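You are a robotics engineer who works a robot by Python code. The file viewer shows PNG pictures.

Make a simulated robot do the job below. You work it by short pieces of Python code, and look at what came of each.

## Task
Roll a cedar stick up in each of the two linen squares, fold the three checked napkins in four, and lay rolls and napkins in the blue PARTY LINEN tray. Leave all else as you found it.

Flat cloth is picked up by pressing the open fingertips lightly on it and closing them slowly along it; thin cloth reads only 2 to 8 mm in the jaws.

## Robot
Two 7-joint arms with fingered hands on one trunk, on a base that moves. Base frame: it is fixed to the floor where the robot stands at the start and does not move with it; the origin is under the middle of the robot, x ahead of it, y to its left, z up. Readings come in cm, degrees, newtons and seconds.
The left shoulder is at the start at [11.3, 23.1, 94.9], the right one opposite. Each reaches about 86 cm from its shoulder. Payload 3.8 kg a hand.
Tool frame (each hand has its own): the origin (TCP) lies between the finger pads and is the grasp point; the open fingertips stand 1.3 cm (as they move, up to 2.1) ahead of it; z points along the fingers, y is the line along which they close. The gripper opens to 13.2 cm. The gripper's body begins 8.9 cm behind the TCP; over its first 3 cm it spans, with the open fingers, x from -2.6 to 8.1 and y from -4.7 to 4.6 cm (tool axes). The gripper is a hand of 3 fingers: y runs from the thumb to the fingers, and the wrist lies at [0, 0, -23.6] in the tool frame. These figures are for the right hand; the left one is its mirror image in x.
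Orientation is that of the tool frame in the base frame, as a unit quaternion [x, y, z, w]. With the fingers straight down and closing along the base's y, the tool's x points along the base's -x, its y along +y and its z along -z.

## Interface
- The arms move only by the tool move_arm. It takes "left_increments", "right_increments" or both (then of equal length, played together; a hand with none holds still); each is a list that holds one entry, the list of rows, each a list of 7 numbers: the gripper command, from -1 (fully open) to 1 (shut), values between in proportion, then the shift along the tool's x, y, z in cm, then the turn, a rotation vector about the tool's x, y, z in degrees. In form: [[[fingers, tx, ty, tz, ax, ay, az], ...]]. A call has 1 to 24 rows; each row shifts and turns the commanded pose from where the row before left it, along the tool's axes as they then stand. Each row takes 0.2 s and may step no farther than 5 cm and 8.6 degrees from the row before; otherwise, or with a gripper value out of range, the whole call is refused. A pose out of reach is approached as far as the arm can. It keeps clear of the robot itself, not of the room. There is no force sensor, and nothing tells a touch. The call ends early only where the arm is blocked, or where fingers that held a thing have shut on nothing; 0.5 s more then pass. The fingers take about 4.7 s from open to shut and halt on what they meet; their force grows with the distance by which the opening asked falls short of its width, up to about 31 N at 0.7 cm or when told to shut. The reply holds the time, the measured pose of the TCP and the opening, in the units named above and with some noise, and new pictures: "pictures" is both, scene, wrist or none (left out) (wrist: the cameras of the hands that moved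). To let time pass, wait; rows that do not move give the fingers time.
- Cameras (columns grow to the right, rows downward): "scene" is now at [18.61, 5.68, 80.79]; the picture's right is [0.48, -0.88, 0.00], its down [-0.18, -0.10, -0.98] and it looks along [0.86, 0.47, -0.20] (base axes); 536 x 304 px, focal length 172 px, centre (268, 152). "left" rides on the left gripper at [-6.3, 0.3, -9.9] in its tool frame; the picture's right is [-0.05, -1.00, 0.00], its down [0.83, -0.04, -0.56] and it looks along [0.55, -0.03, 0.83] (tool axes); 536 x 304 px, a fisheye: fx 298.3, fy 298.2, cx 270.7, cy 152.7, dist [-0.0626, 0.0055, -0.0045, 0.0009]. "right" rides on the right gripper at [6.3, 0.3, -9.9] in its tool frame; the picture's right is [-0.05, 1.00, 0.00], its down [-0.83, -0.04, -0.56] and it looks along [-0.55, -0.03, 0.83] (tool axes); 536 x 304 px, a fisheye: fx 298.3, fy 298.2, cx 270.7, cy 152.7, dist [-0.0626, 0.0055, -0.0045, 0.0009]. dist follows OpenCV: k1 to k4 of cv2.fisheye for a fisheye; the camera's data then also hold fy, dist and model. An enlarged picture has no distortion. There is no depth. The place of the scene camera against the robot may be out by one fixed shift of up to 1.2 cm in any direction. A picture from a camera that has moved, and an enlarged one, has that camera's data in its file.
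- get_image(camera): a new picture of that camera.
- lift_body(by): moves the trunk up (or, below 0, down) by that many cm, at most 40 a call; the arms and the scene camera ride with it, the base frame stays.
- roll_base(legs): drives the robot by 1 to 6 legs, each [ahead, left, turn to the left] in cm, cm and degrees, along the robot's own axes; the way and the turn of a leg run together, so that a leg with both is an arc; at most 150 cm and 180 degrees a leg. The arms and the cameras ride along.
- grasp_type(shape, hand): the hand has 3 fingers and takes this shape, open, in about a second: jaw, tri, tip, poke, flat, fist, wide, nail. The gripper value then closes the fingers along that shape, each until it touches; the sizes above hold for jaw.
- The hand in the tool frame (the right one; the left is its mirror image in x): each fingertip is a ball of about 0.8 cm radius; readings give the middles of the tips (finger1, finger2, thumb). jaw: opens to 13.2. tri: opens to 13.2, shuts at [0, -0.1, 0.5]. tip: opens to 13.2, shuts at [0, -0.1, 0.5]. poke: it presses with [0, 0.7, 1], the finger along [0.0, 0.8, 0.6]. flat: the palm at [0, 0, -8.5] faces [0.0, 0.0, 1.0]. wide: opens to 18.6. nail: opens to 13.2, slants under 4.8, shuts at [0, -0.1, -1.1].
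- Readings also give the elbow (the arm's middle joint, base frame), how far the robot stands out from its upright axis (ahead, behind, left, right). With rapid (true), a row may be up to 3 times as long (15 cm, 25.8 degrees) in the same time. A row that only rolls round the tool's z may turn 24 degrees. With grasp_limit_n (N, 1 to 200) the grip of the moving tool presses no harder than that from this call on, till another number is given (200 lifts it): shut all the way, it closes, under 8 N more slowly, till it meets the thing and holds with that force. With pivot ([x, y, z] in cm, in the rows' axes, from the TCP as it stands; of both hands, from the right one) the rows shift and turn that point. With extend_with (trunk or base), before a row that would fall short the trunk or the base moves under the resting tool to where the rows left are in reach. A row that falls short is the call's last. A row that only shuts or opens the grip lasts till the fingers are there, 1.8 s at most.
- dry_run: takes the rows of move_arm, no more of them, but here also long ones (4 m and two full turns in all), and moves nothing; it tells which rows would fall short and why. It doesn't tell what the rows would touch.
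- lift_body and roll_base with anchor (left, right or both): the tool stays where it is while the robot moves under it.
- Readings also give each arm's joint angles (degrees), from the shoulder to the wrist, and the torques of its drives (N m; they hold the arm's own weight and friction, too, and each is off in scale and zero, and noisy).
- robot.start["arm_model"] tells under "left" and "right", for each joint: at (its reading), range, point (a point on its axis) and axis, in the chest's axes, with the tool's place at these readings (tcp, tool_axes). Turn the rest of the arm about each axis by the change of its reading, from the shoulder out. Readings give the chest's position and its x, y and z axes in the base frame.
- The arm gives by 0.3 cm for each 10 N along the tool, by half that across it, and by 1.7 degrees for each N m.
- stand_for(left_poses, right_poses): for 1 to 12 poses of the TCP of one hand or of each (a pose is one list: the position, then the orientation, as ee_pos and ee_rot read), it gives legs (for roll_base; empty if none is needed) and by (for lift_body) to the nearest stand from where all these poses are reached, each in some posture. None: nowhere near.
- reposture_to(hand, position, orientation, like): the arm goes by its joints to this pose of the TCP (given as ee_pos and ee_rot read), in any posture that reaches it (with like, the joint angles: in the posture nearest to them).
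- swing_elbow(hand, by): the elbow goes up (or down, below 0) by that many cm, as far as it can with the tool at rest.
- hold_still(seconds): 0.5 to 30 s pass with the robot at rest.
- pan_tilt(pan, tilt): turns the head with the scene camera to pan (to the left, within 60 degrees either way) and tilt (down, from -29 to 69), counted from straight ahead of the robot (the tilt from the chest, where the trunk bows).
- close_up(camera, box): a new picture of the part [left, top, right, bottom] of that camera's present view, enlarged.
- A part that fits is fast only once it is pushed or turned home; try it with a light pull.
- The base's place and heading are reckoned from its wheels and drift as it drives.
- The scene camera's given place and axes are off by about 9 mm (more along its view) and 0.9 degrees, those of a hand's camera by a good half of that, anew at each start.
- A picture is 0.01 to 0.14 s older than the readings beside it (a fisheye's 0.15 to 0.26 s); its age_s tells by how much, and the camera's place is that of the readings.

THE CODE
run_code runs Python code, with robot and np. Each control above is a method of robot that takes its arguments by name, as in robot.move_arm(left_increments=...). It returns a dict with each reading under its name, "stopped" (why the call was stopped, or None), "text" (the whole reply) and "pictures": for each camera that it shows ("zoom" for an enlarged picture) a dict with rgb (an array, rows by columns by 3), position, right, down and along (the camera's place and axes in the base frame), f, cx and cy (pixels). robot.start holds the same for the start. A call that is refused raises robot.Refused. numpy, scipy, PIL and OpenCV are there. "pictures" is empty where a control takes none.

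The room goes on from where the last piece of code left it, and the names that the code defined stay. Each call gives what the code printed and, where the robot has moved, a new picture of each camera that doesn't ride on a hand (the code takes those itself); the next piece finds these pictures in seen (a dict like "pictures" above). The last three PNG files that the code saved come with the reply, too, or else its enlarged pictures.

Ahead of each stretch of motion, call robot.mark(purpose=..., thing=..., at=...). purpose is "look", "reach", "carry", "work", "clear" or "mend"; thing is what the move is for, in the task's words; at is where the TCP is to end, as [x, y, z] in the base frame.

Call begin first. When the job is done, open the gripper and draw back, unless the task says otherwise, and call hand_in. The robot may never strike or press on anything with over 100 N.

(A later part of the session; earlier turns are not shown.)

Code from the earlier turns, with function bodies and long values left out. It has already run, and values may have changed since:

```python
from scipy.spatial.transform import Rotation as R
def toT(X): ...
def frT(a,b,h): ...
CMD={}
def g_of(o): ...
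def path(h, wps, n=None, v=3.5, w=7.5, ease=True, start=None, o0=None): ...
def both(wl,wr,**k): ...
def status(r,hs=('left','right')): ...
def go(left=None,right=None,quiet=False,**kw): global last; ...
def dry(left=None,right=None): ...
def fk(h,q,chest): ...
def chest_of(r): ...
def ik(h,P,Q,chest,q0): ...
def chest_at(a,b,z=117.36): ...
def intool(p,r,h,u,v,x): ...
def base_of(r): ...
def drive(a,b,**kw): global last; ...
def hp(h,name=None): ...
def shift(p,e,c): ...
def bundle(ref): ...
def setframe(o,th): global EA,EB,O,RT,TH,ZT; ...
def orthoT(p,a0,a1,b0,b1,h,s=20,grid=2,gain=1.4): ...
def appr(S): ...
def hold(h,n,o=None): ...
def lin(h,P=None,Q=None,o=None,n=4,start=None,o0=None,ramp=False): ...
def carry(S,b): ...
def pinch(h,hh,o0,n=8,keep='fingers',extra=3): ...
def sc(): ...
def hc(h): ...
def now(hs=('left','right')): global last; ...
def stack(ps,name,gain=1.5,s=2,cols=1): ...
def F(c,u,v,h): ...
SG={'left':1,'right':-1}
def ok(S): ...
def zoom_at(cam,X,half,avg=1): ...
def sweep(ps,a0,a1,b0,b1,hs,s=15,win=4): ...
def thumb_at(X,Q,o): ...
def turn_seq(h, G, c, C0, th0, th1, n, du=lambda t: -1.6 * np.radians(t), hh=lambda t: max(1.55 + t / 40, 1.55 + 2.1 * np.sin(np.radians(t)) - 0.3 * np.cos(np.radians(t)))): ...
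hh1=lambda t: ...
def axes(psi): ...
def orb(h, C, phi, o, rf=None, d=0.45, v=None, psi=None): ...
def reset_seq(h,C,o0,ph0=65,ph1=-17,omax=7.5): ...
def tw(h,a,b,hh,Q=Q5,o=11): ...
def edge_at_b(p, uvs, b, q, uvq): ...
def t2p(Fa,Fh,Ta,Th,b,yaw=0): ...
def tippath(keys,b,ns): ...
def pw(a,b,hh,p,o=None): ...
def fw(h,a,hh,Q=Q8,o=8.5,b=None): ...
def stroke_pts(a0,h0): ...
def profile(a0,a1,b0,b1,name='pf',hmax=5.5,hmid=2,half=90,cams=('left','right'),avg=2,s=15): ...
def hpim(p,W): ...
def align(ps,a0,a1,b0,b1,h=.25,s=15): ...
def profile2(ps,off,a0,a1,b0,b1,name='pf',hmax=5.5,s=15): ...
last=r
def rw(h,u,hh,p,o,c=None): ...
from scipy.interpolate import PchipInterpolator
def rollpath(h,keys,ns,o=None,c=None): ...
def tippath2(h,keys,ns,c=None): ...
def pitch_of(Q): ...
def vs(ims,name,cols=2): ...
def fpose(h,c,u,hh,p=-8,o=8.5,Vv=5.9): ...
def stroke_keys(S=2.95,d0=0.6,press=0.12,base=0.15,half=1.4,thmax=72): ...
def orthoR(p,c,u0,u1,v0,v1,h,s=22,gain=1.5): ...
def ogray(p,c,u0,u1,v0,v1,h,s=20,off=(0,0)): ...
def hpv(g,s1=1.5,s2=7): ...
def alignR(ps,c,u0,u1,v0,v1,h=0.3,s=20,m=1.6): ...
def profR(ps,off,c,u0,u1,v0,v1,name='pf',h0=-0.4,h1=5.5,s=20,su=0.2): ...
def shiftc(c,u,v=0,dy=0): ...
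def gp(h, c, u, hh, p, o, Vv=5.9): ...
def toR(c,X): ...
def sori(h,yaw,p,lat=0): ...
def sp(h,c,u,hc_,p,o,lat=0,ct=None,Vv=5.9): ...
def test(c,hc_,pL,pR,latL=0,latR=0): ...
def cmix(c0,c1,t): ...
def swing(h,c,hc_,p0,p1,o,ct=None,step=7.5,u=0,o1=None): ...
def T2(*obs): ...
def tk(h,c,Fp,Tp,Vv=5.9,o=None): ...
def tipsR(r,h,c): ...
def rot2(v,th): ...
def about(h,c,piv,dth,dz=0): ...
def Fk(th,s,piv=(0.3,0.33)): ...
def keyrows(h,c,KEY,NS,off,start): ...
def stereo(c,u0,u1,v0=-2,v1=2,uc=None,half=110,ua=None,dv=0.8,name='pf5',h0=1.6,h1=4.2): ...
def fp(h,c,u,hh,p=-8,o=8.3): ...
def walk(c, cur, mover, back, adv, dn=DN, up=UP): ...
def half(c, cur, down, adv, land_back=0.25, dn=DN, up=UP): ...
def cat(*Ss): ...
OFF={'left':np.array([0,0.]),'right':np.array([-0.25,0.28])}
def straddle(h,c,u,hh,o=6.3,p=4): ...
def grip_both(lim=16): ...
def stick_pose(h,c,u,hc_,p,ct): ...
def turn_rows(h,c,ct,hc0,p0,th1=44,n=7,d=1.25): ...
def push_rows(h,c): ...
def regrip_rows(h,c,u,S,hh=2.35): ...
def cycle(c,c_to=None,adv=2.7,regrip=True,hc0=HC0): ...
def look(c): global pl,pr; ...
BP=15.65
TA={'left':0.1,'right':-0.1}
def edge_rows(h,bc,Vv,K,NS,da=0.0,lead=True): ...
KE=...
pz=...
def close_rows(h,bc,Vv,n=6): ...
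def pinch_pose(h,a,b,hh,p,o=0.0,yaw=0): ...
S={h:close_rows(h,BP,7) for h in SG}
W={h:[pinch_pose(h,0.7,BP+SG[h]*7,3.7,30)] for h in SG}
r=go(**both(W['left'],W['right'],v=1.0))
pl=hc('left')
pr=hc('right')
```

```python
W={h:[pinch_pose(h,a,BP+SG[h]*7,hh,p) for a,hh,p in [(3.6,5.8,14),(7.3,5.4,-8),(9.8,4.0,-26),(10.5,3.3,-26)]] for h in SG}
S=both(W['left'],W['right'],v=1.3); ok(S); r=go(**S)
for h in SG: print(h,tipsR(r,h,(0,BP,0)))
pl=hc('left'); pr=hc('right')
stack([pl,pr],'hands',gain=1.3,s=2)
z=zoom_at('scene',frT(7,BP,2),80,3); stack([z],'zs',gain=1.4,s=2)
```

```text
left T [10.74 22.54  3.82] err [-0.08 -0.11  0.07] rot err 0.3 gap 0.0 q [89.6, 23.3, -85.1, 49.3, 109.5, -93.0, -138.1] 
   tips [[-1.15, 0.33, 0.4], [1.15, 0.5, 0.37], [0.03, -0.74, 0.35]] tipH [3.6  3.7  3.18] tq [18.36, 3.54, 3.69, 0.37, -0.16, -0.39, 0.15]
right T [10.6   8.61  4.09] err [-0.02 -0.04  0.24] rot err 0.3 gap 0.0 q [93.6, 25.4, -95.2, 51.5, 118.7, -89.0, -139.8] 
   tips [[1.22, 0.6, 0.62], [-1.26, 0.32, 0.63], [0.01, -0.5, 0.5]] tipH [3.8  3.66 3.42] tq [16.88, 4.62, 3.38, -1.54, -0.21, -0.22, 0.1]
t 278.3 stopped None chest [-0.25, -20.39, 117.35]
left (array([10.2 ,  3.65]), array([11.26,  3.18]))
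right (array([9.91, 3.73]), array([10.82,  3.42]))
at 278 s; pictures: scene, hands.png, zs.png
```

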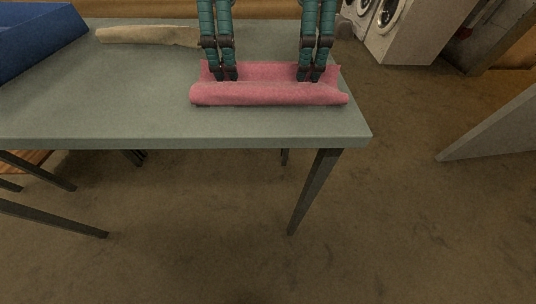

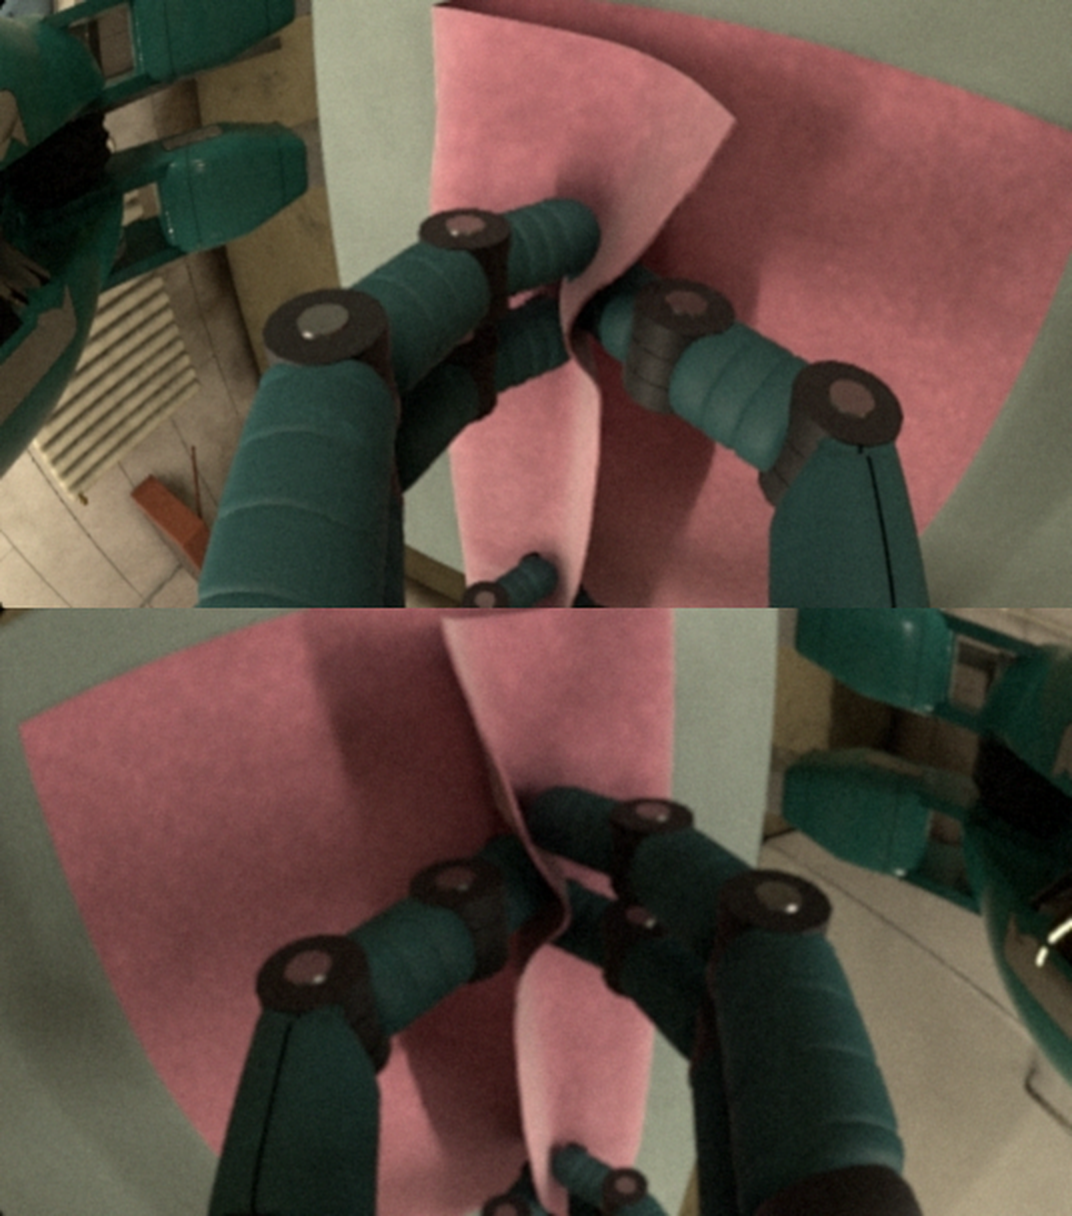

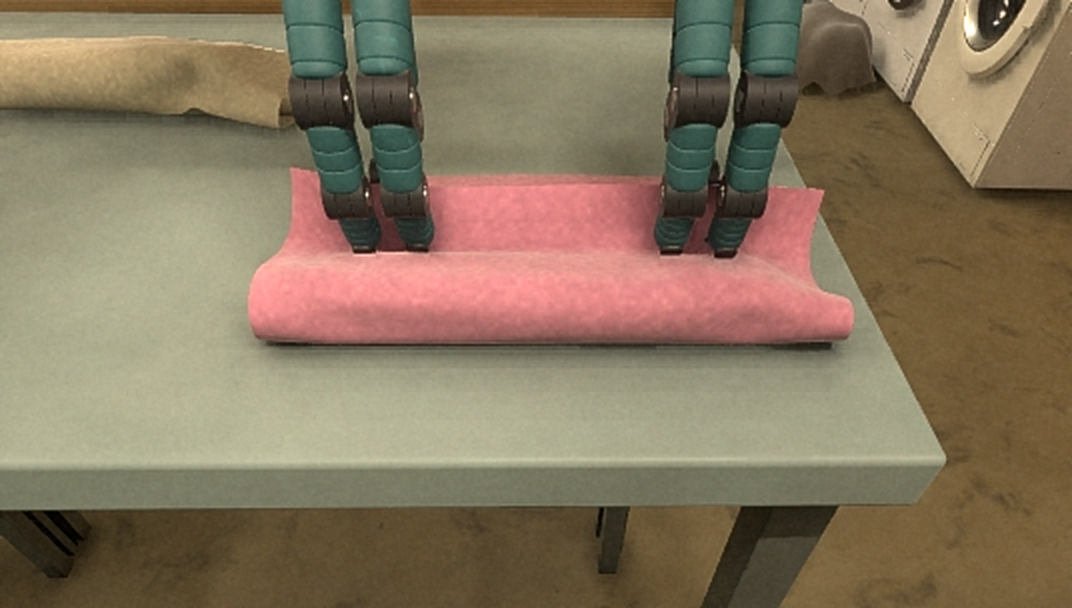

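```python
cz=(0,BP,0); cp0=(7.6,BP,0.0)
S={}
for h in SG:
    F0,T0=tipsR(last,h,cz)
    KEY=[(F0+[0.05,0],F0+[2.4,-0.9]),(F0+[0.4,0],F0+[4.0,-0.95]),(F0+[0.8,0.05],F0+[6.0,-0.75]),(F0+[0.5,1.6],F0+[6.0,1.4])]
    rows=[];f0,t0=F0,T0
    for (F1,T1),n in zip(KEY,[2,2,3,2]):
        for i in range(1,n+1): rows.append(tk(h,cz,f0+(F1-f0)*i/n,t0+(T1-t0)*i/n,7))
        f0,t0=F1,T1
    rows=[(P,Q,max(1.3,rows[min(i+1,len(rows)-1)][2])) for i,(P,Q,o) in enumerate(rows)]
    S[h]=rows+path(h,[straddle(h,cp0,0,5.6,3.9)],n=4,start=rows[-1][:2],o0=rows[-1][2])
robot.mark(purpose='reach',thing='pink linen roll',at=list(F(cp0,0,0,2.7)))
ok(S); r=go(**S)
drive(-28.0,16.0,anchor='both')
look(cp0)
ps,du=stereo(cp0,-4,9,-1.5,1.5,ua=(-1.5,1.5),h0=1.6,h1=4.2,name='pf6')
```

```text
left T [ 7.57 21.51  6.1 ] err [-0.   -0.04  0.03] rot err 0.3 gap 3.92 q [96.7, 40.7, -92.4, 99.9, 85.6, -69.4, -99.6] 
   tips [[-1.17, 2.6, 0.59], [1.21, 2.61, 0.45], [-0.03, -2.91, 0.44]] tipH [5.34 5.48 5.85] tq [16.47, 2.85, 6.07, 0.44, -0.14, -0.15, 0.06]
right T [7.26 9.72 6.38] err [-0.06 -0.03  0.03] rot err 0.3 gap 3.78 q [105.1, 41.6, -103.5, 101.9, 91.4, -60.7, -99.3] 
   tips [[1.17, 2.68, 0.54], [-1.23, 2.71, 0.57], [0.04, -2.84, 0.39]] tipH [5.67 5.63 6.18] tq [15.54, 3.98, 5.77, -1.54, 0.01, -0.05, 0.1]
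t 281.8 stopped None chest [-0.24, -20.38, 117.35]
base [-27.74  16.32] 5.7 None [42.0, 28.0, 40.0, 39.0]
match 0.78 du -0.45
at 284 s; pictures: scene, hands.png, ort.png, pf6.png
```

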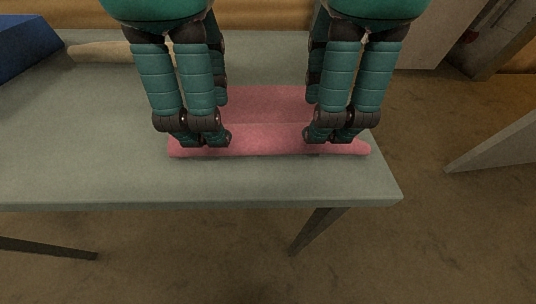

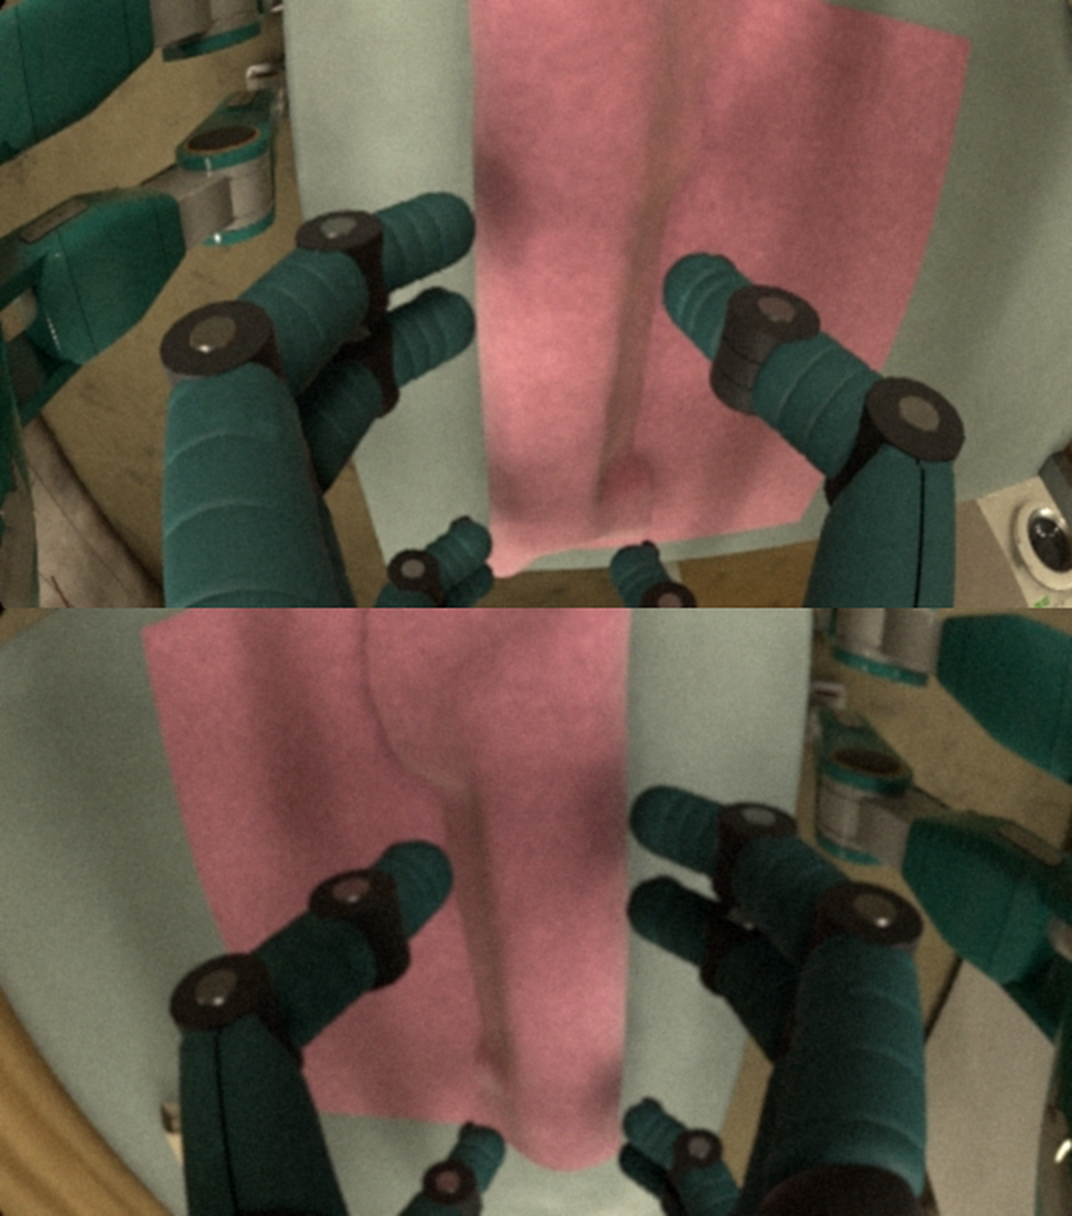

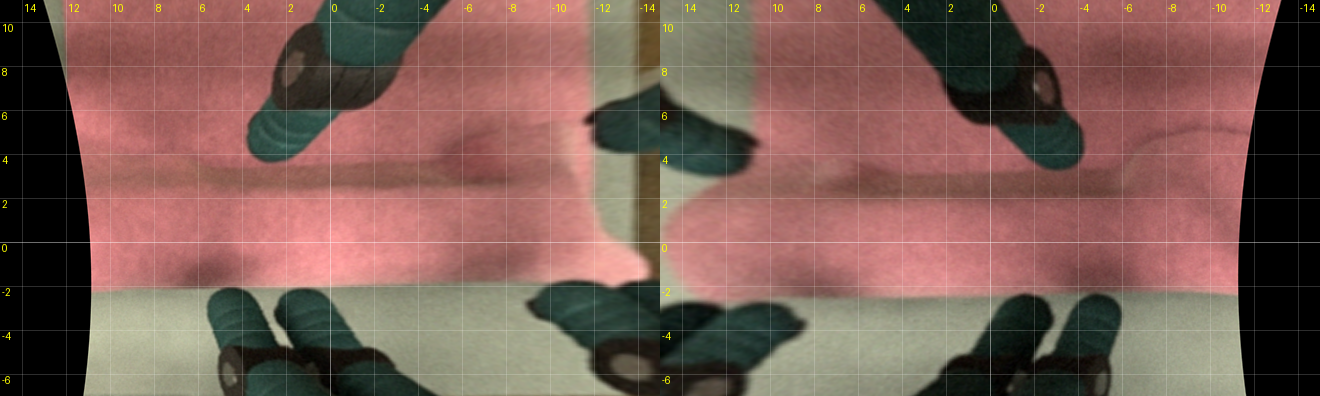

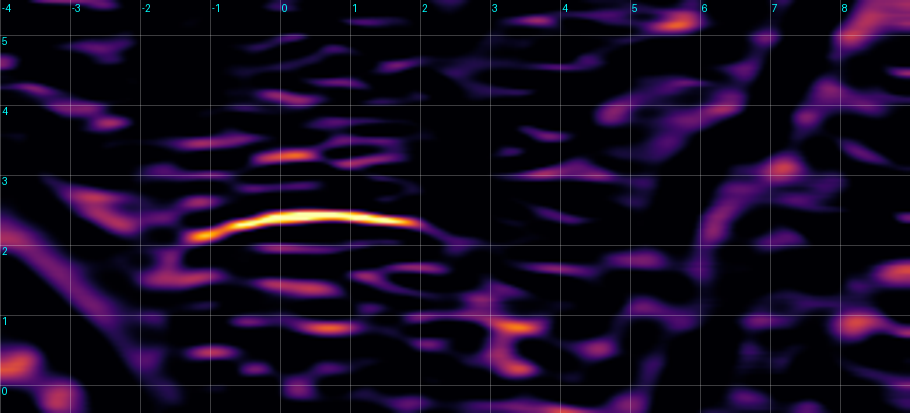

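```python
cp1=shiftc(cp0,0.4)
W={h:[straddle(h,cp1,0,4.0,3.9),straddle(h,cp1,0,2.25,3.9)] for h in SG}
r=go(**both(W['left'],W['right'],v=0.9))
def grip_turn(c,hh,hc0,c_to=None,lim=16):
    r,ym=grip_both(lim)
    ctc={h:np.array([0,ym[h],0.47+hh-hc0]) for h in SG}
    um=np.mean([toR(c,CMD[h][0]+CMD[h][1].apply(ctc[h]))[0]-OFF[h][0] for h in SG])
    c1=shiftc(c,um) if c_to is None else c_to
    S={h:turn_rows(h,c1,ctc[h],hc0,4) for h in SG}
    if c_to is not None:
        S=cat(both([stick_pose('left',c1,0,hc0+0.05,4,ctc['left'])],[stick_pose('right',c1,0,hc0+0.05,4,ctc['right'])],v=1.3),S)
    ok(S); r=go(**S); return c1
robot.mark(purpose='work',thing='pink linen roll',at=list(F(cp1,1.7,0,3.2)))
cp2=grip_turn(cp1,2.25,1.62); print(cp2)
for h in SG: print(h,tipsR(last,h,cp2))
look(cp2)
```

```text
left T [ 8.   21.55  2.72] err [0.03 0.   0.  ] rot err 0.3 gap 3.92 q [93.4, 40.8, -95.8, 116.6, 74.3, -69.2, -81.2] 
   tips [[-1.17, 2.6, 0.59], [1.21, 2.61, 0.45], [-0.03, -2.91, 0.44]] tipH [1.95 2.08 2.49] tq [15.29, 2.76, 5.52, 1.2, -0.17, -0.16, 0.09]
right T [7.77 9.73 3.03] err [ 0.06 -0.02  0.03] rot err 0.2 gap 3.78 q [103.5, 40.6, -107.3, 118.1, 78.0, -58.7, -78.5] 
   tips [[1.17, 2.68, 0.54], [-1.23, 2.71, 0.57], [0.04, -2.84, 0.39]] tipH [2.31 2.27 2.84] tq [13.9, 3.7, 5.07, -0.27, -0.09, 0.01, 0.05]
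t 286.1 stopped None chest [9.06, -19.44, 117.35]
left gap 2.4 tips y [ 1.74  1.61 -2.49] err [0.15 0.03 0.31]
right gap 2.28 tips y [ 1.51  1.63 -2.65] err [0.15 0.   0.2 ]
left T [10.3  21.58  3.42] err [0.17 0.03 0.18] rot err 0.3 gap 2.38 q [85.9, 27.3, -86.9, 64.7, 119.0, -94.6, -128.6] 
   tips [[-1.2, 1.8, 0.64], [1.23, 1.69, 0.6], [-0.02, -2.38, 0.45]] tipH [4.08 4.05 1.55] tq [15.61, 1.78, 3.78, 0.75, 0.14, -0.16, 0.0]
right T [9.91 9.81 3.82] err [0.13 0.06 0.21] rot err 0.3 gap 2.32 q [91.4, 29.1, -97.0, 67.2, 127.6, -89.4, -131.4] 
   tips [[1.15, 1.64, 0.61], [-1.2, 1.63, 0.55], [0.02, -2.5, 0.4]] tipH [4.41 4.45 1.9 ] tq [14.72, 3.29, 4.04, -1.13, 0.08, 0.08, 0.03]
t 290.2 stopped None chest [9.05, -19.42, 117.34]
(8.51654254726939, 15.650000000000006, 0.0)
left (array([0.04, 4.06]), array([3.32, 1.55]))
right (array([-0.23,  4.43]), array([3.04, 1.9 ]))
at 290 s; pictures: scene, hands.png, ort.png
```

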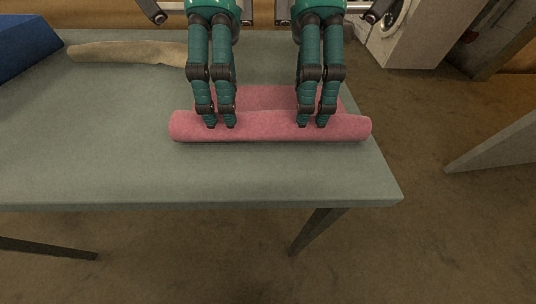

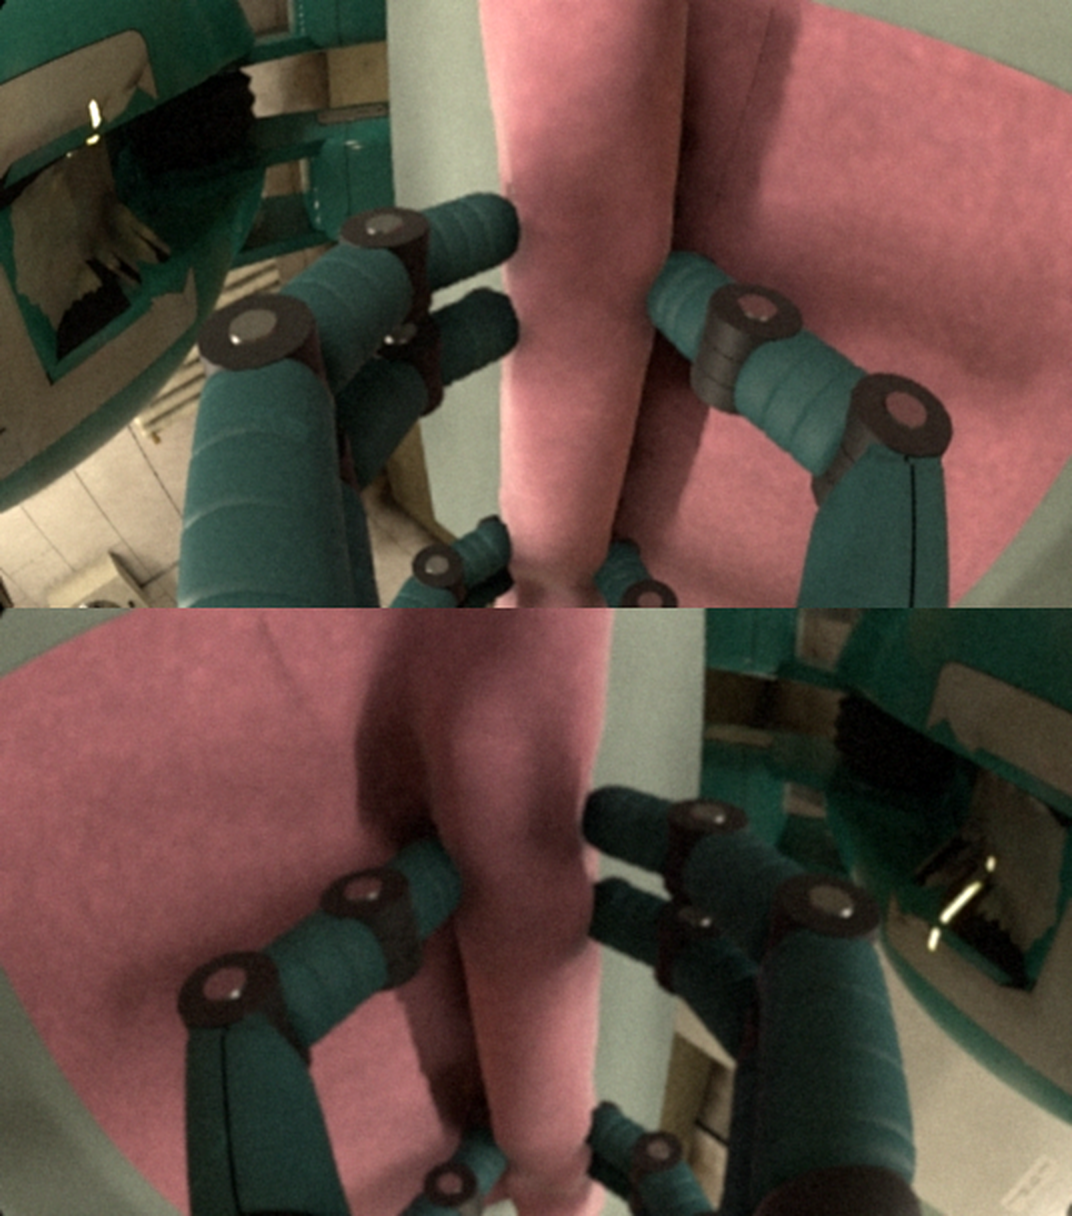

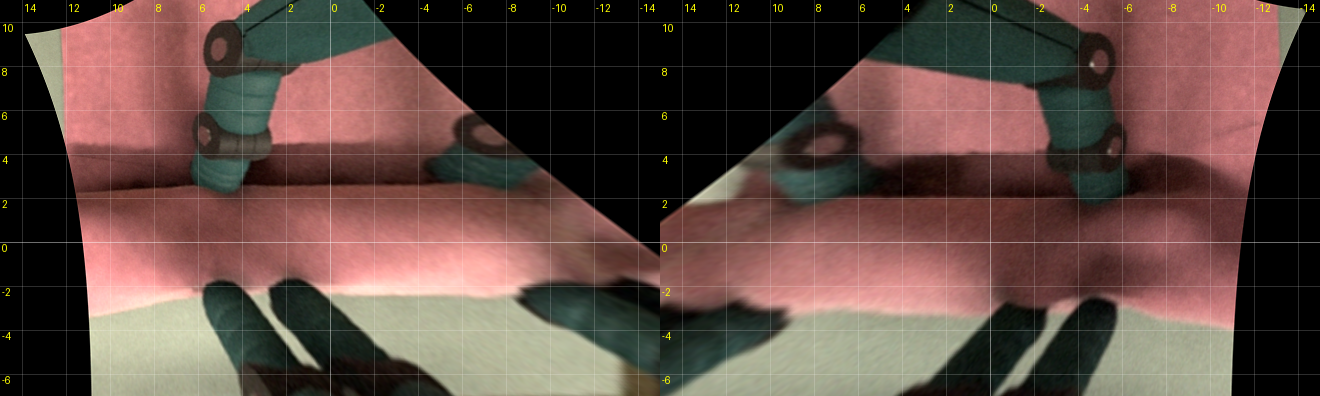

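```python
def push_regrip(c1,adv=2.7,hh=2.35):
    S={h:push_rows(h,c1) for h in SG}
    S=cat(S,{h:regrip_rows(h,c1,adv,S,hh) for h in SG})
    ok(S); r=go(**S,quiet=True); return shiftc(c1,adv)
cp3=push_regrip(cp2); print(cp3); now(); look(cp3)
```

```text
(11.216542547269395, 15.650000000000007, 0.0)
left T [11.31 21.58  2.92] err [0.13 0.03 0.1 ] rot err 0.2 gap 6.4 q [94.9, 40.9, -96.2, 110.4, 78.2, -67.0, -88.1] 
   tips [[-1.15, 3.97, 0.53], [1.22, 4.0, 0.48], [0.02, -4.06, 0.41]] tipH [2.12 2.17 2.79] tq [15.71, 2.79, 5.82, 0.91, -0.16, -0.17, 0.08]
right T [11.    9.73  3.07] err [ 0.06 -0.02 -0.03] rot err 0.4 gap 6.44 q [105.5, 40.2, -109.0, 111.8, 83.3, -55.8, -86.0] 
   tips [[1.25, 4.0, 0.43], [-1.16, 3.95, 0.54], [0.12, -4.13, 0.39]] tipH [2.39 2.28 2.94] tq [14.62, 4.11, 5.32, -0.74, -0.06, -0.03, 0.05]
t 294.4 stopped None chest [9.12, -19.42, 117.28]
at 294 s; pictures: scene, hands.png, ort.png
```

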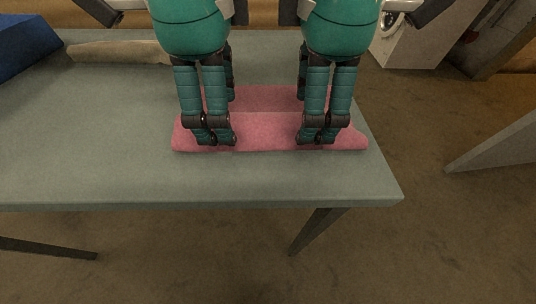

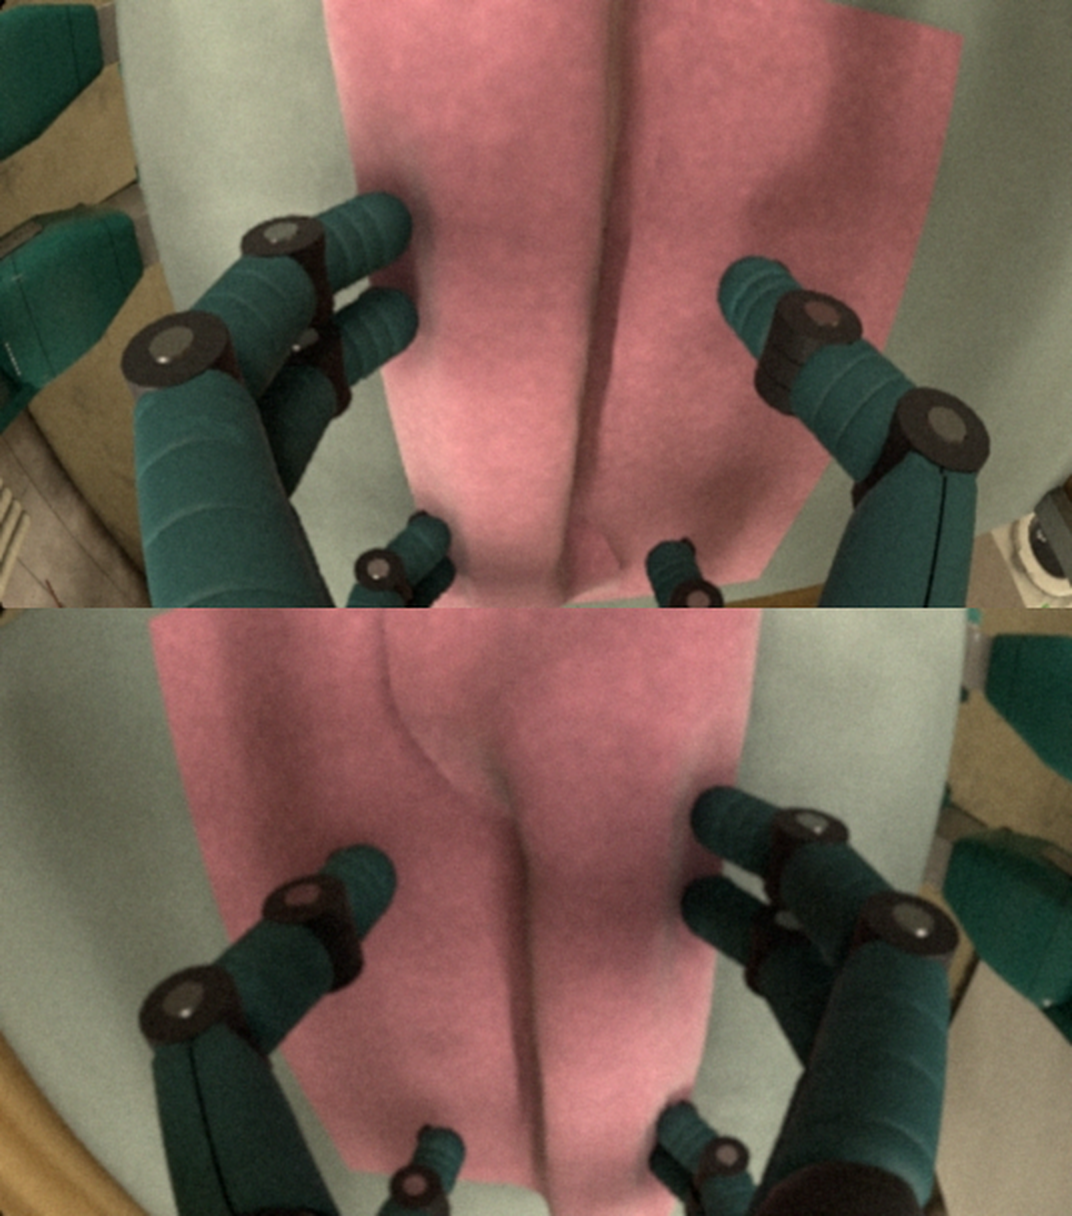

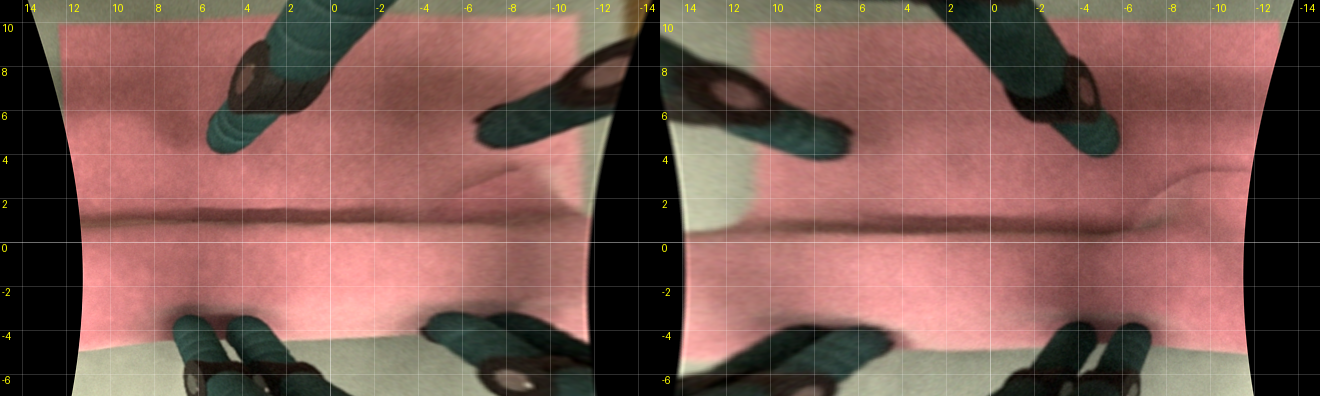

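```python
ps,du=stereo(cp3,-6,7,-1.5,1.5,ua=(-3,0),h0=1.4,h1=4.2,name='pf7',half=120)
stack(ps,'mid3',gain=1.6,s=1,cols=2)
```

```text
match 0.75 du -0.4
at 294 s; pictures: pf7.png, mid3.png
```

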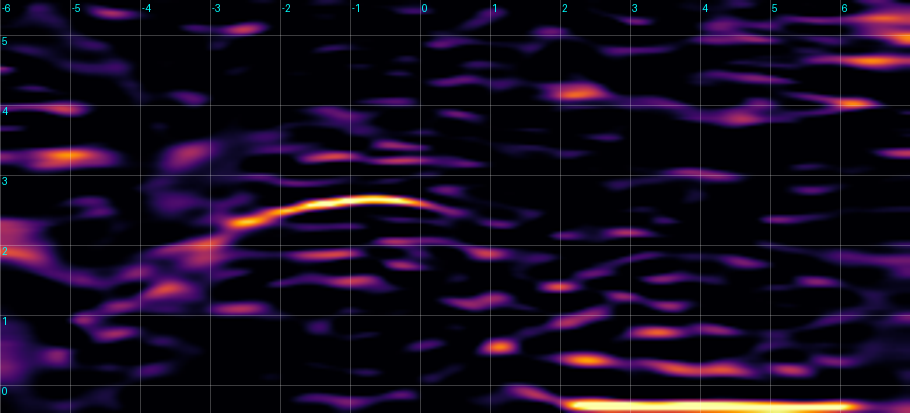

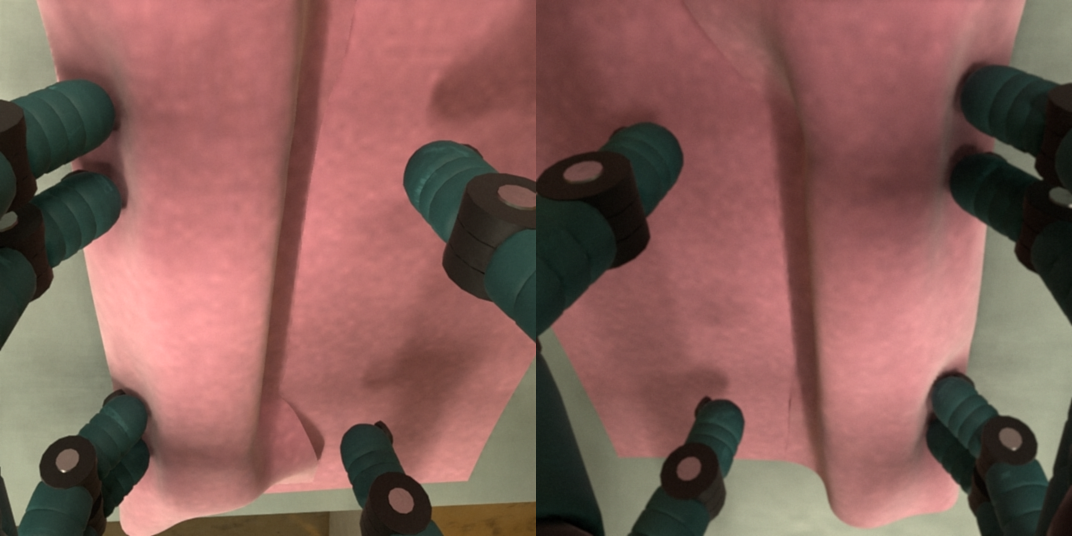

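```python
def centre_on(c,du,hh=2.3,o=5.4):
    S={h:lin(h,*straddle(h,c,du,hh,o),n=2) for h in SG}; go(**S,quiet=True); return shiftc(c,du)
robot.mark(purpose='work',thing='pink linen roll',at=list(F(cp3,2,0,2.8)))
cp3b=centre_on(cp3,-0.8)
cp4=grip_turn(cp3b,2.3,1.75); print(cp4)
cp5=push_regrip(cp4,adv=2.5); print(cp5); look(cp5)
```

```text
left gap 2.48 tips y [ 1.69  1.71 -2.41] err [ 0.34 -0.06  0.49]
right gap 2.48 tips y [ 1.78  1.76 -2.32] err [0.22 0.03 0.21]
left T [12.49 21.54  3.46] err [ 0.12 -0.01  0.18] rot err 0.3 gap 0.86 q [87.3, 23.8, -88.4, 55.4, 120.1, -97.1, -133.8] 
   tips [[-1.22, 0.54, 0.32], [1.15, 0.63, 0.38], [0.03, -0.91, 0.01]] tipH [3.56 3.58 2.87] tq [17.66, 2.8, 3.98, 0.51, -0.01, -0.24, 0.14]
right T [12.21  9.8   3.58] err [0.03 0.05 0.07] rot err 0.1 gap 1.1 q [91.9, 25.6, -98.5, 58.3, 128.7, -92.2, -136.2] 
   tips [[1.2, 0.73, 0.33], [-1.2, 0.78, 0.31], [-0.02, -1.04, 0.08]] tipH [3.8  3.84 2.85] tq [16.79, 3.97, 4.24, -1.27, 0.2, -0.22, 0.1]
t 300.1 stopped None chest [9.02, -19.45, 117.33]
(10.769141283660506, 15.650000000000013, 0.0)
Traceback (most recent call last):
  File "code139", line 6, in <module>
    cp5=push_regrip(cp4,adv=2.5); print(cp5); look(cp5)
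  File "code137", line 4, in push_regrip
    ok(S); r=go(**S,quiet=True); return shiftc(c1,adv)
             ~~^^^^^^^^^^^^^^^^
  File "code12", line 56, in go
    r=robot.move_arm(**a,**kw); last=r; LOG.append(r)
Refused: row 1 steps farther than a row can; nothing moved
at 300 s; pictures: scene
```

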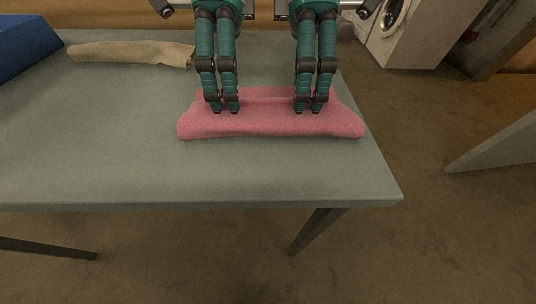

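```python
look(cp4)
for h in SG: print(h,tipsR(last,h,cp4))
z=zoom_at('scene',frT(11,BP,2),120,3); stack([z],'zs',gain=1.4,s=2)
```

```text
left (array([1.05, 3.57]), array([2.41, 2.87]))
right (array([0.66, 3.82]), array([2.19, 2.85]))
at 301 s; pictures: hands.png, ort.png, zs.png
```

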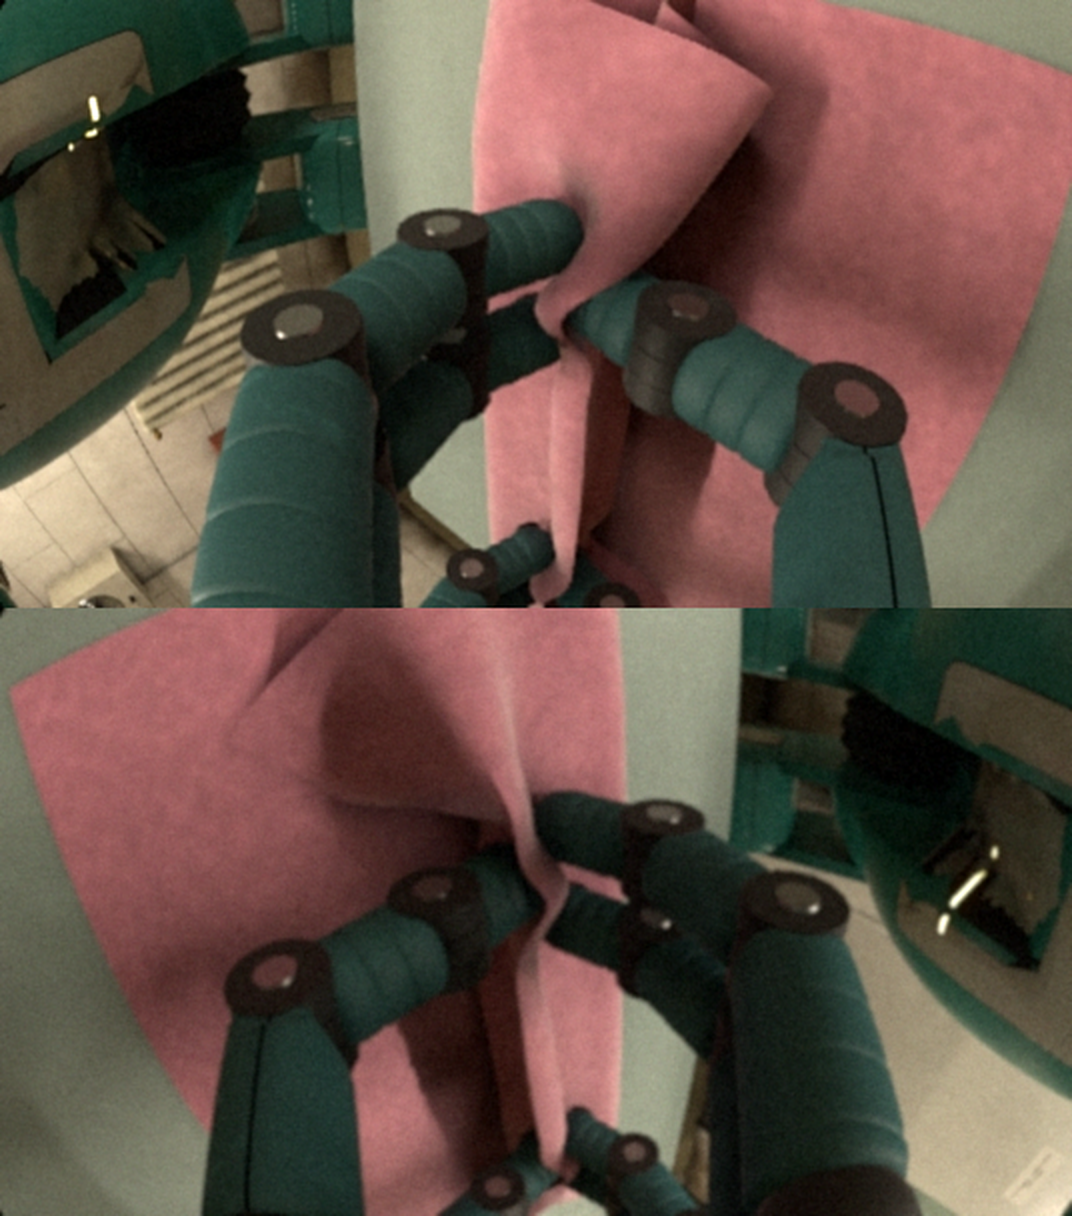

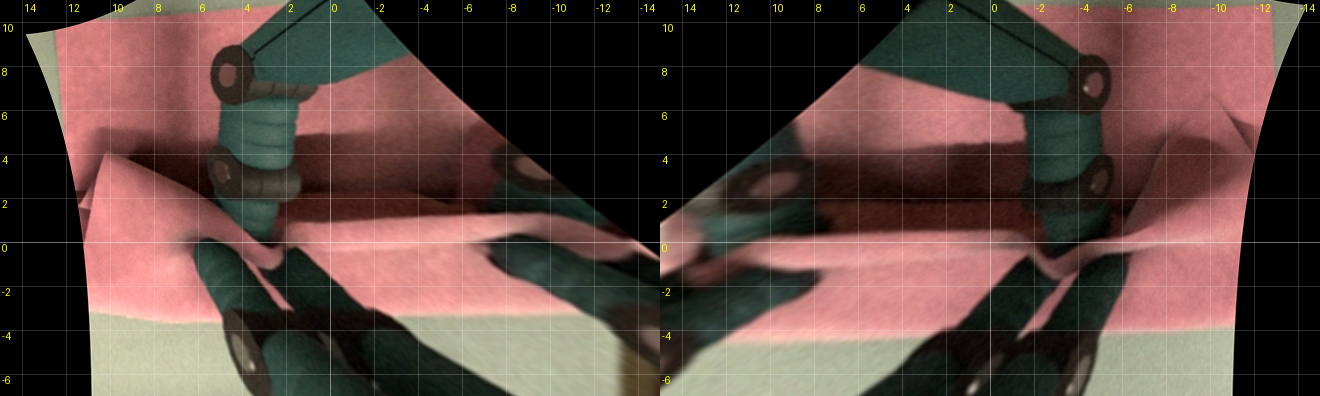

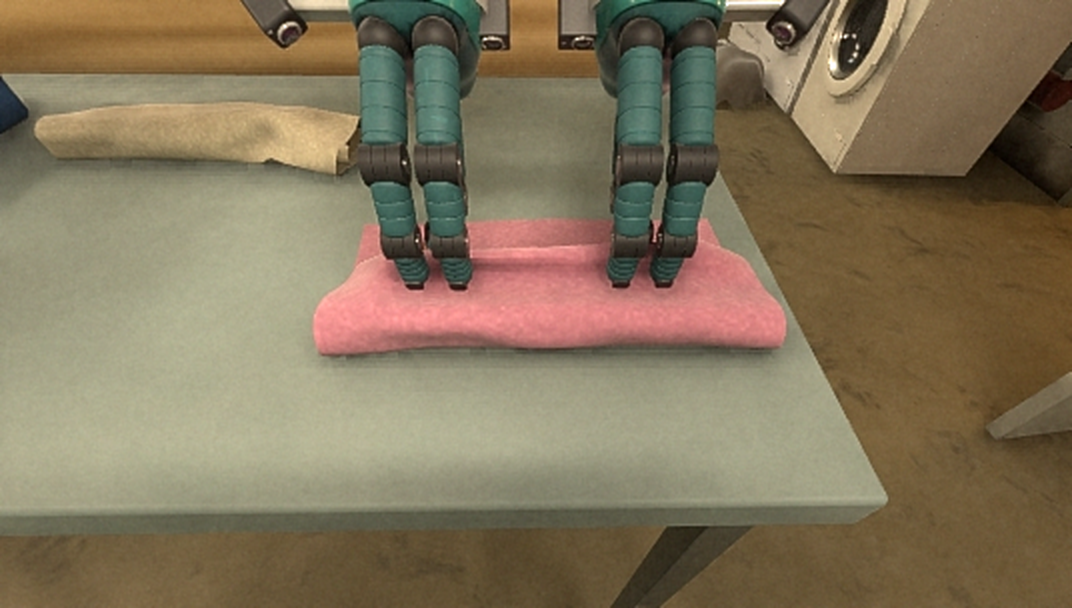

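```python
robot.mark(purpose='mend',thing='pink linen roll',at=list(F(cp4,0,0,2.5)))
S={}
for h in SG:
    F0,T0=tipsR(last,h,cp4)
    KEY=[(F0+[-0.1,0.35],F0+[2.5,-1.2]),(F0+[-0.5,0.7],F0+[3.6,-0.6]),(F0+[-1.6,1.0],F0+[4.0,0.3])]
    rows=[];f0,t0=F0,T0
    for (F1,T1),n in zip(KEY,[2,2,3]):
        for i in range(1,n+1): rows.append(tk(h,cp4,f0+(F1-f0)*i/n,t0+(T1-t0)*i/n))
        f0,t0=F1,T1
    rows=[(P,Q,max(1.6,rows[min(i+1,len(rows)-1)][2])) for i,(P,Q,o) in enumerate(rows)]
    print([round(pitch_of(x[1])) for x in rows],round(pitch_of(CMD[h][1])))
    rows[0]=(rows[0][0],CMD[h][1]*R.from_rotvec(0.5*(CMD[h][1].inv()*rows[1][1]).as_rotvec()),rows[0][2])
    S[h]=rows+path(h,[straddle(h,cp4,0,4.2,5.8),straddle(h,cp4,0,2.05,5.8)],n=6,start=rows[-1][:2],o0=rows[-1][2])
r=go(**S); look(cp4)
ps,du=stereo(cp4,-6,7,-1.5,1.5,ua=(-1.5,1.5),h0=1.4,h1=4.2,name='pf7',half=120)
```

```text
[-30, -31, -23, -18, -13, -10, -7] -40
[-31, -31, -23, -18, -13, -10, -7] -40
left T [10.83 21.53  2.55] err [ 0.1  -0.02  0.03] rot err 0.2 gap 5.74 q [96.1, 40.3, -98.6, 110.7, 78.4, -65.0, -86.8] 
   tips [[-1.2, 3.69, 0.56], [1.29, 3.57, 0.43], [0.04, -3.75, 0.41]] tipH [1.74 1.89 2.39] tq [15.34, 2.51, 5.67, 0.88, -0.12, -0.16, 0.07]
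right T [10.55  9.73  2.75] err [ 0.06 -0.02 -0.05] rot err 0.1 gap 5.72 q [106.5, 39.3, -111.1, 112.4, 82.6, -54.0, -84.0] 
   tips [[1.21, 3.68, 0.5], [-1.22, 3.75, 0.48], [-0.05, -3.81, 0.41]] tipH [2.   2.01 2.6 ] tq [14.52, 4.09, 4.98, -0.82, -0.08, -0.05, 0.06]
t 304.3 stopped None chest [9.05, -19.46, 117.35]
match 0.89 du -0.4
at 304 s; pictures: scene, hands.png, ort.png, pf7.png
```

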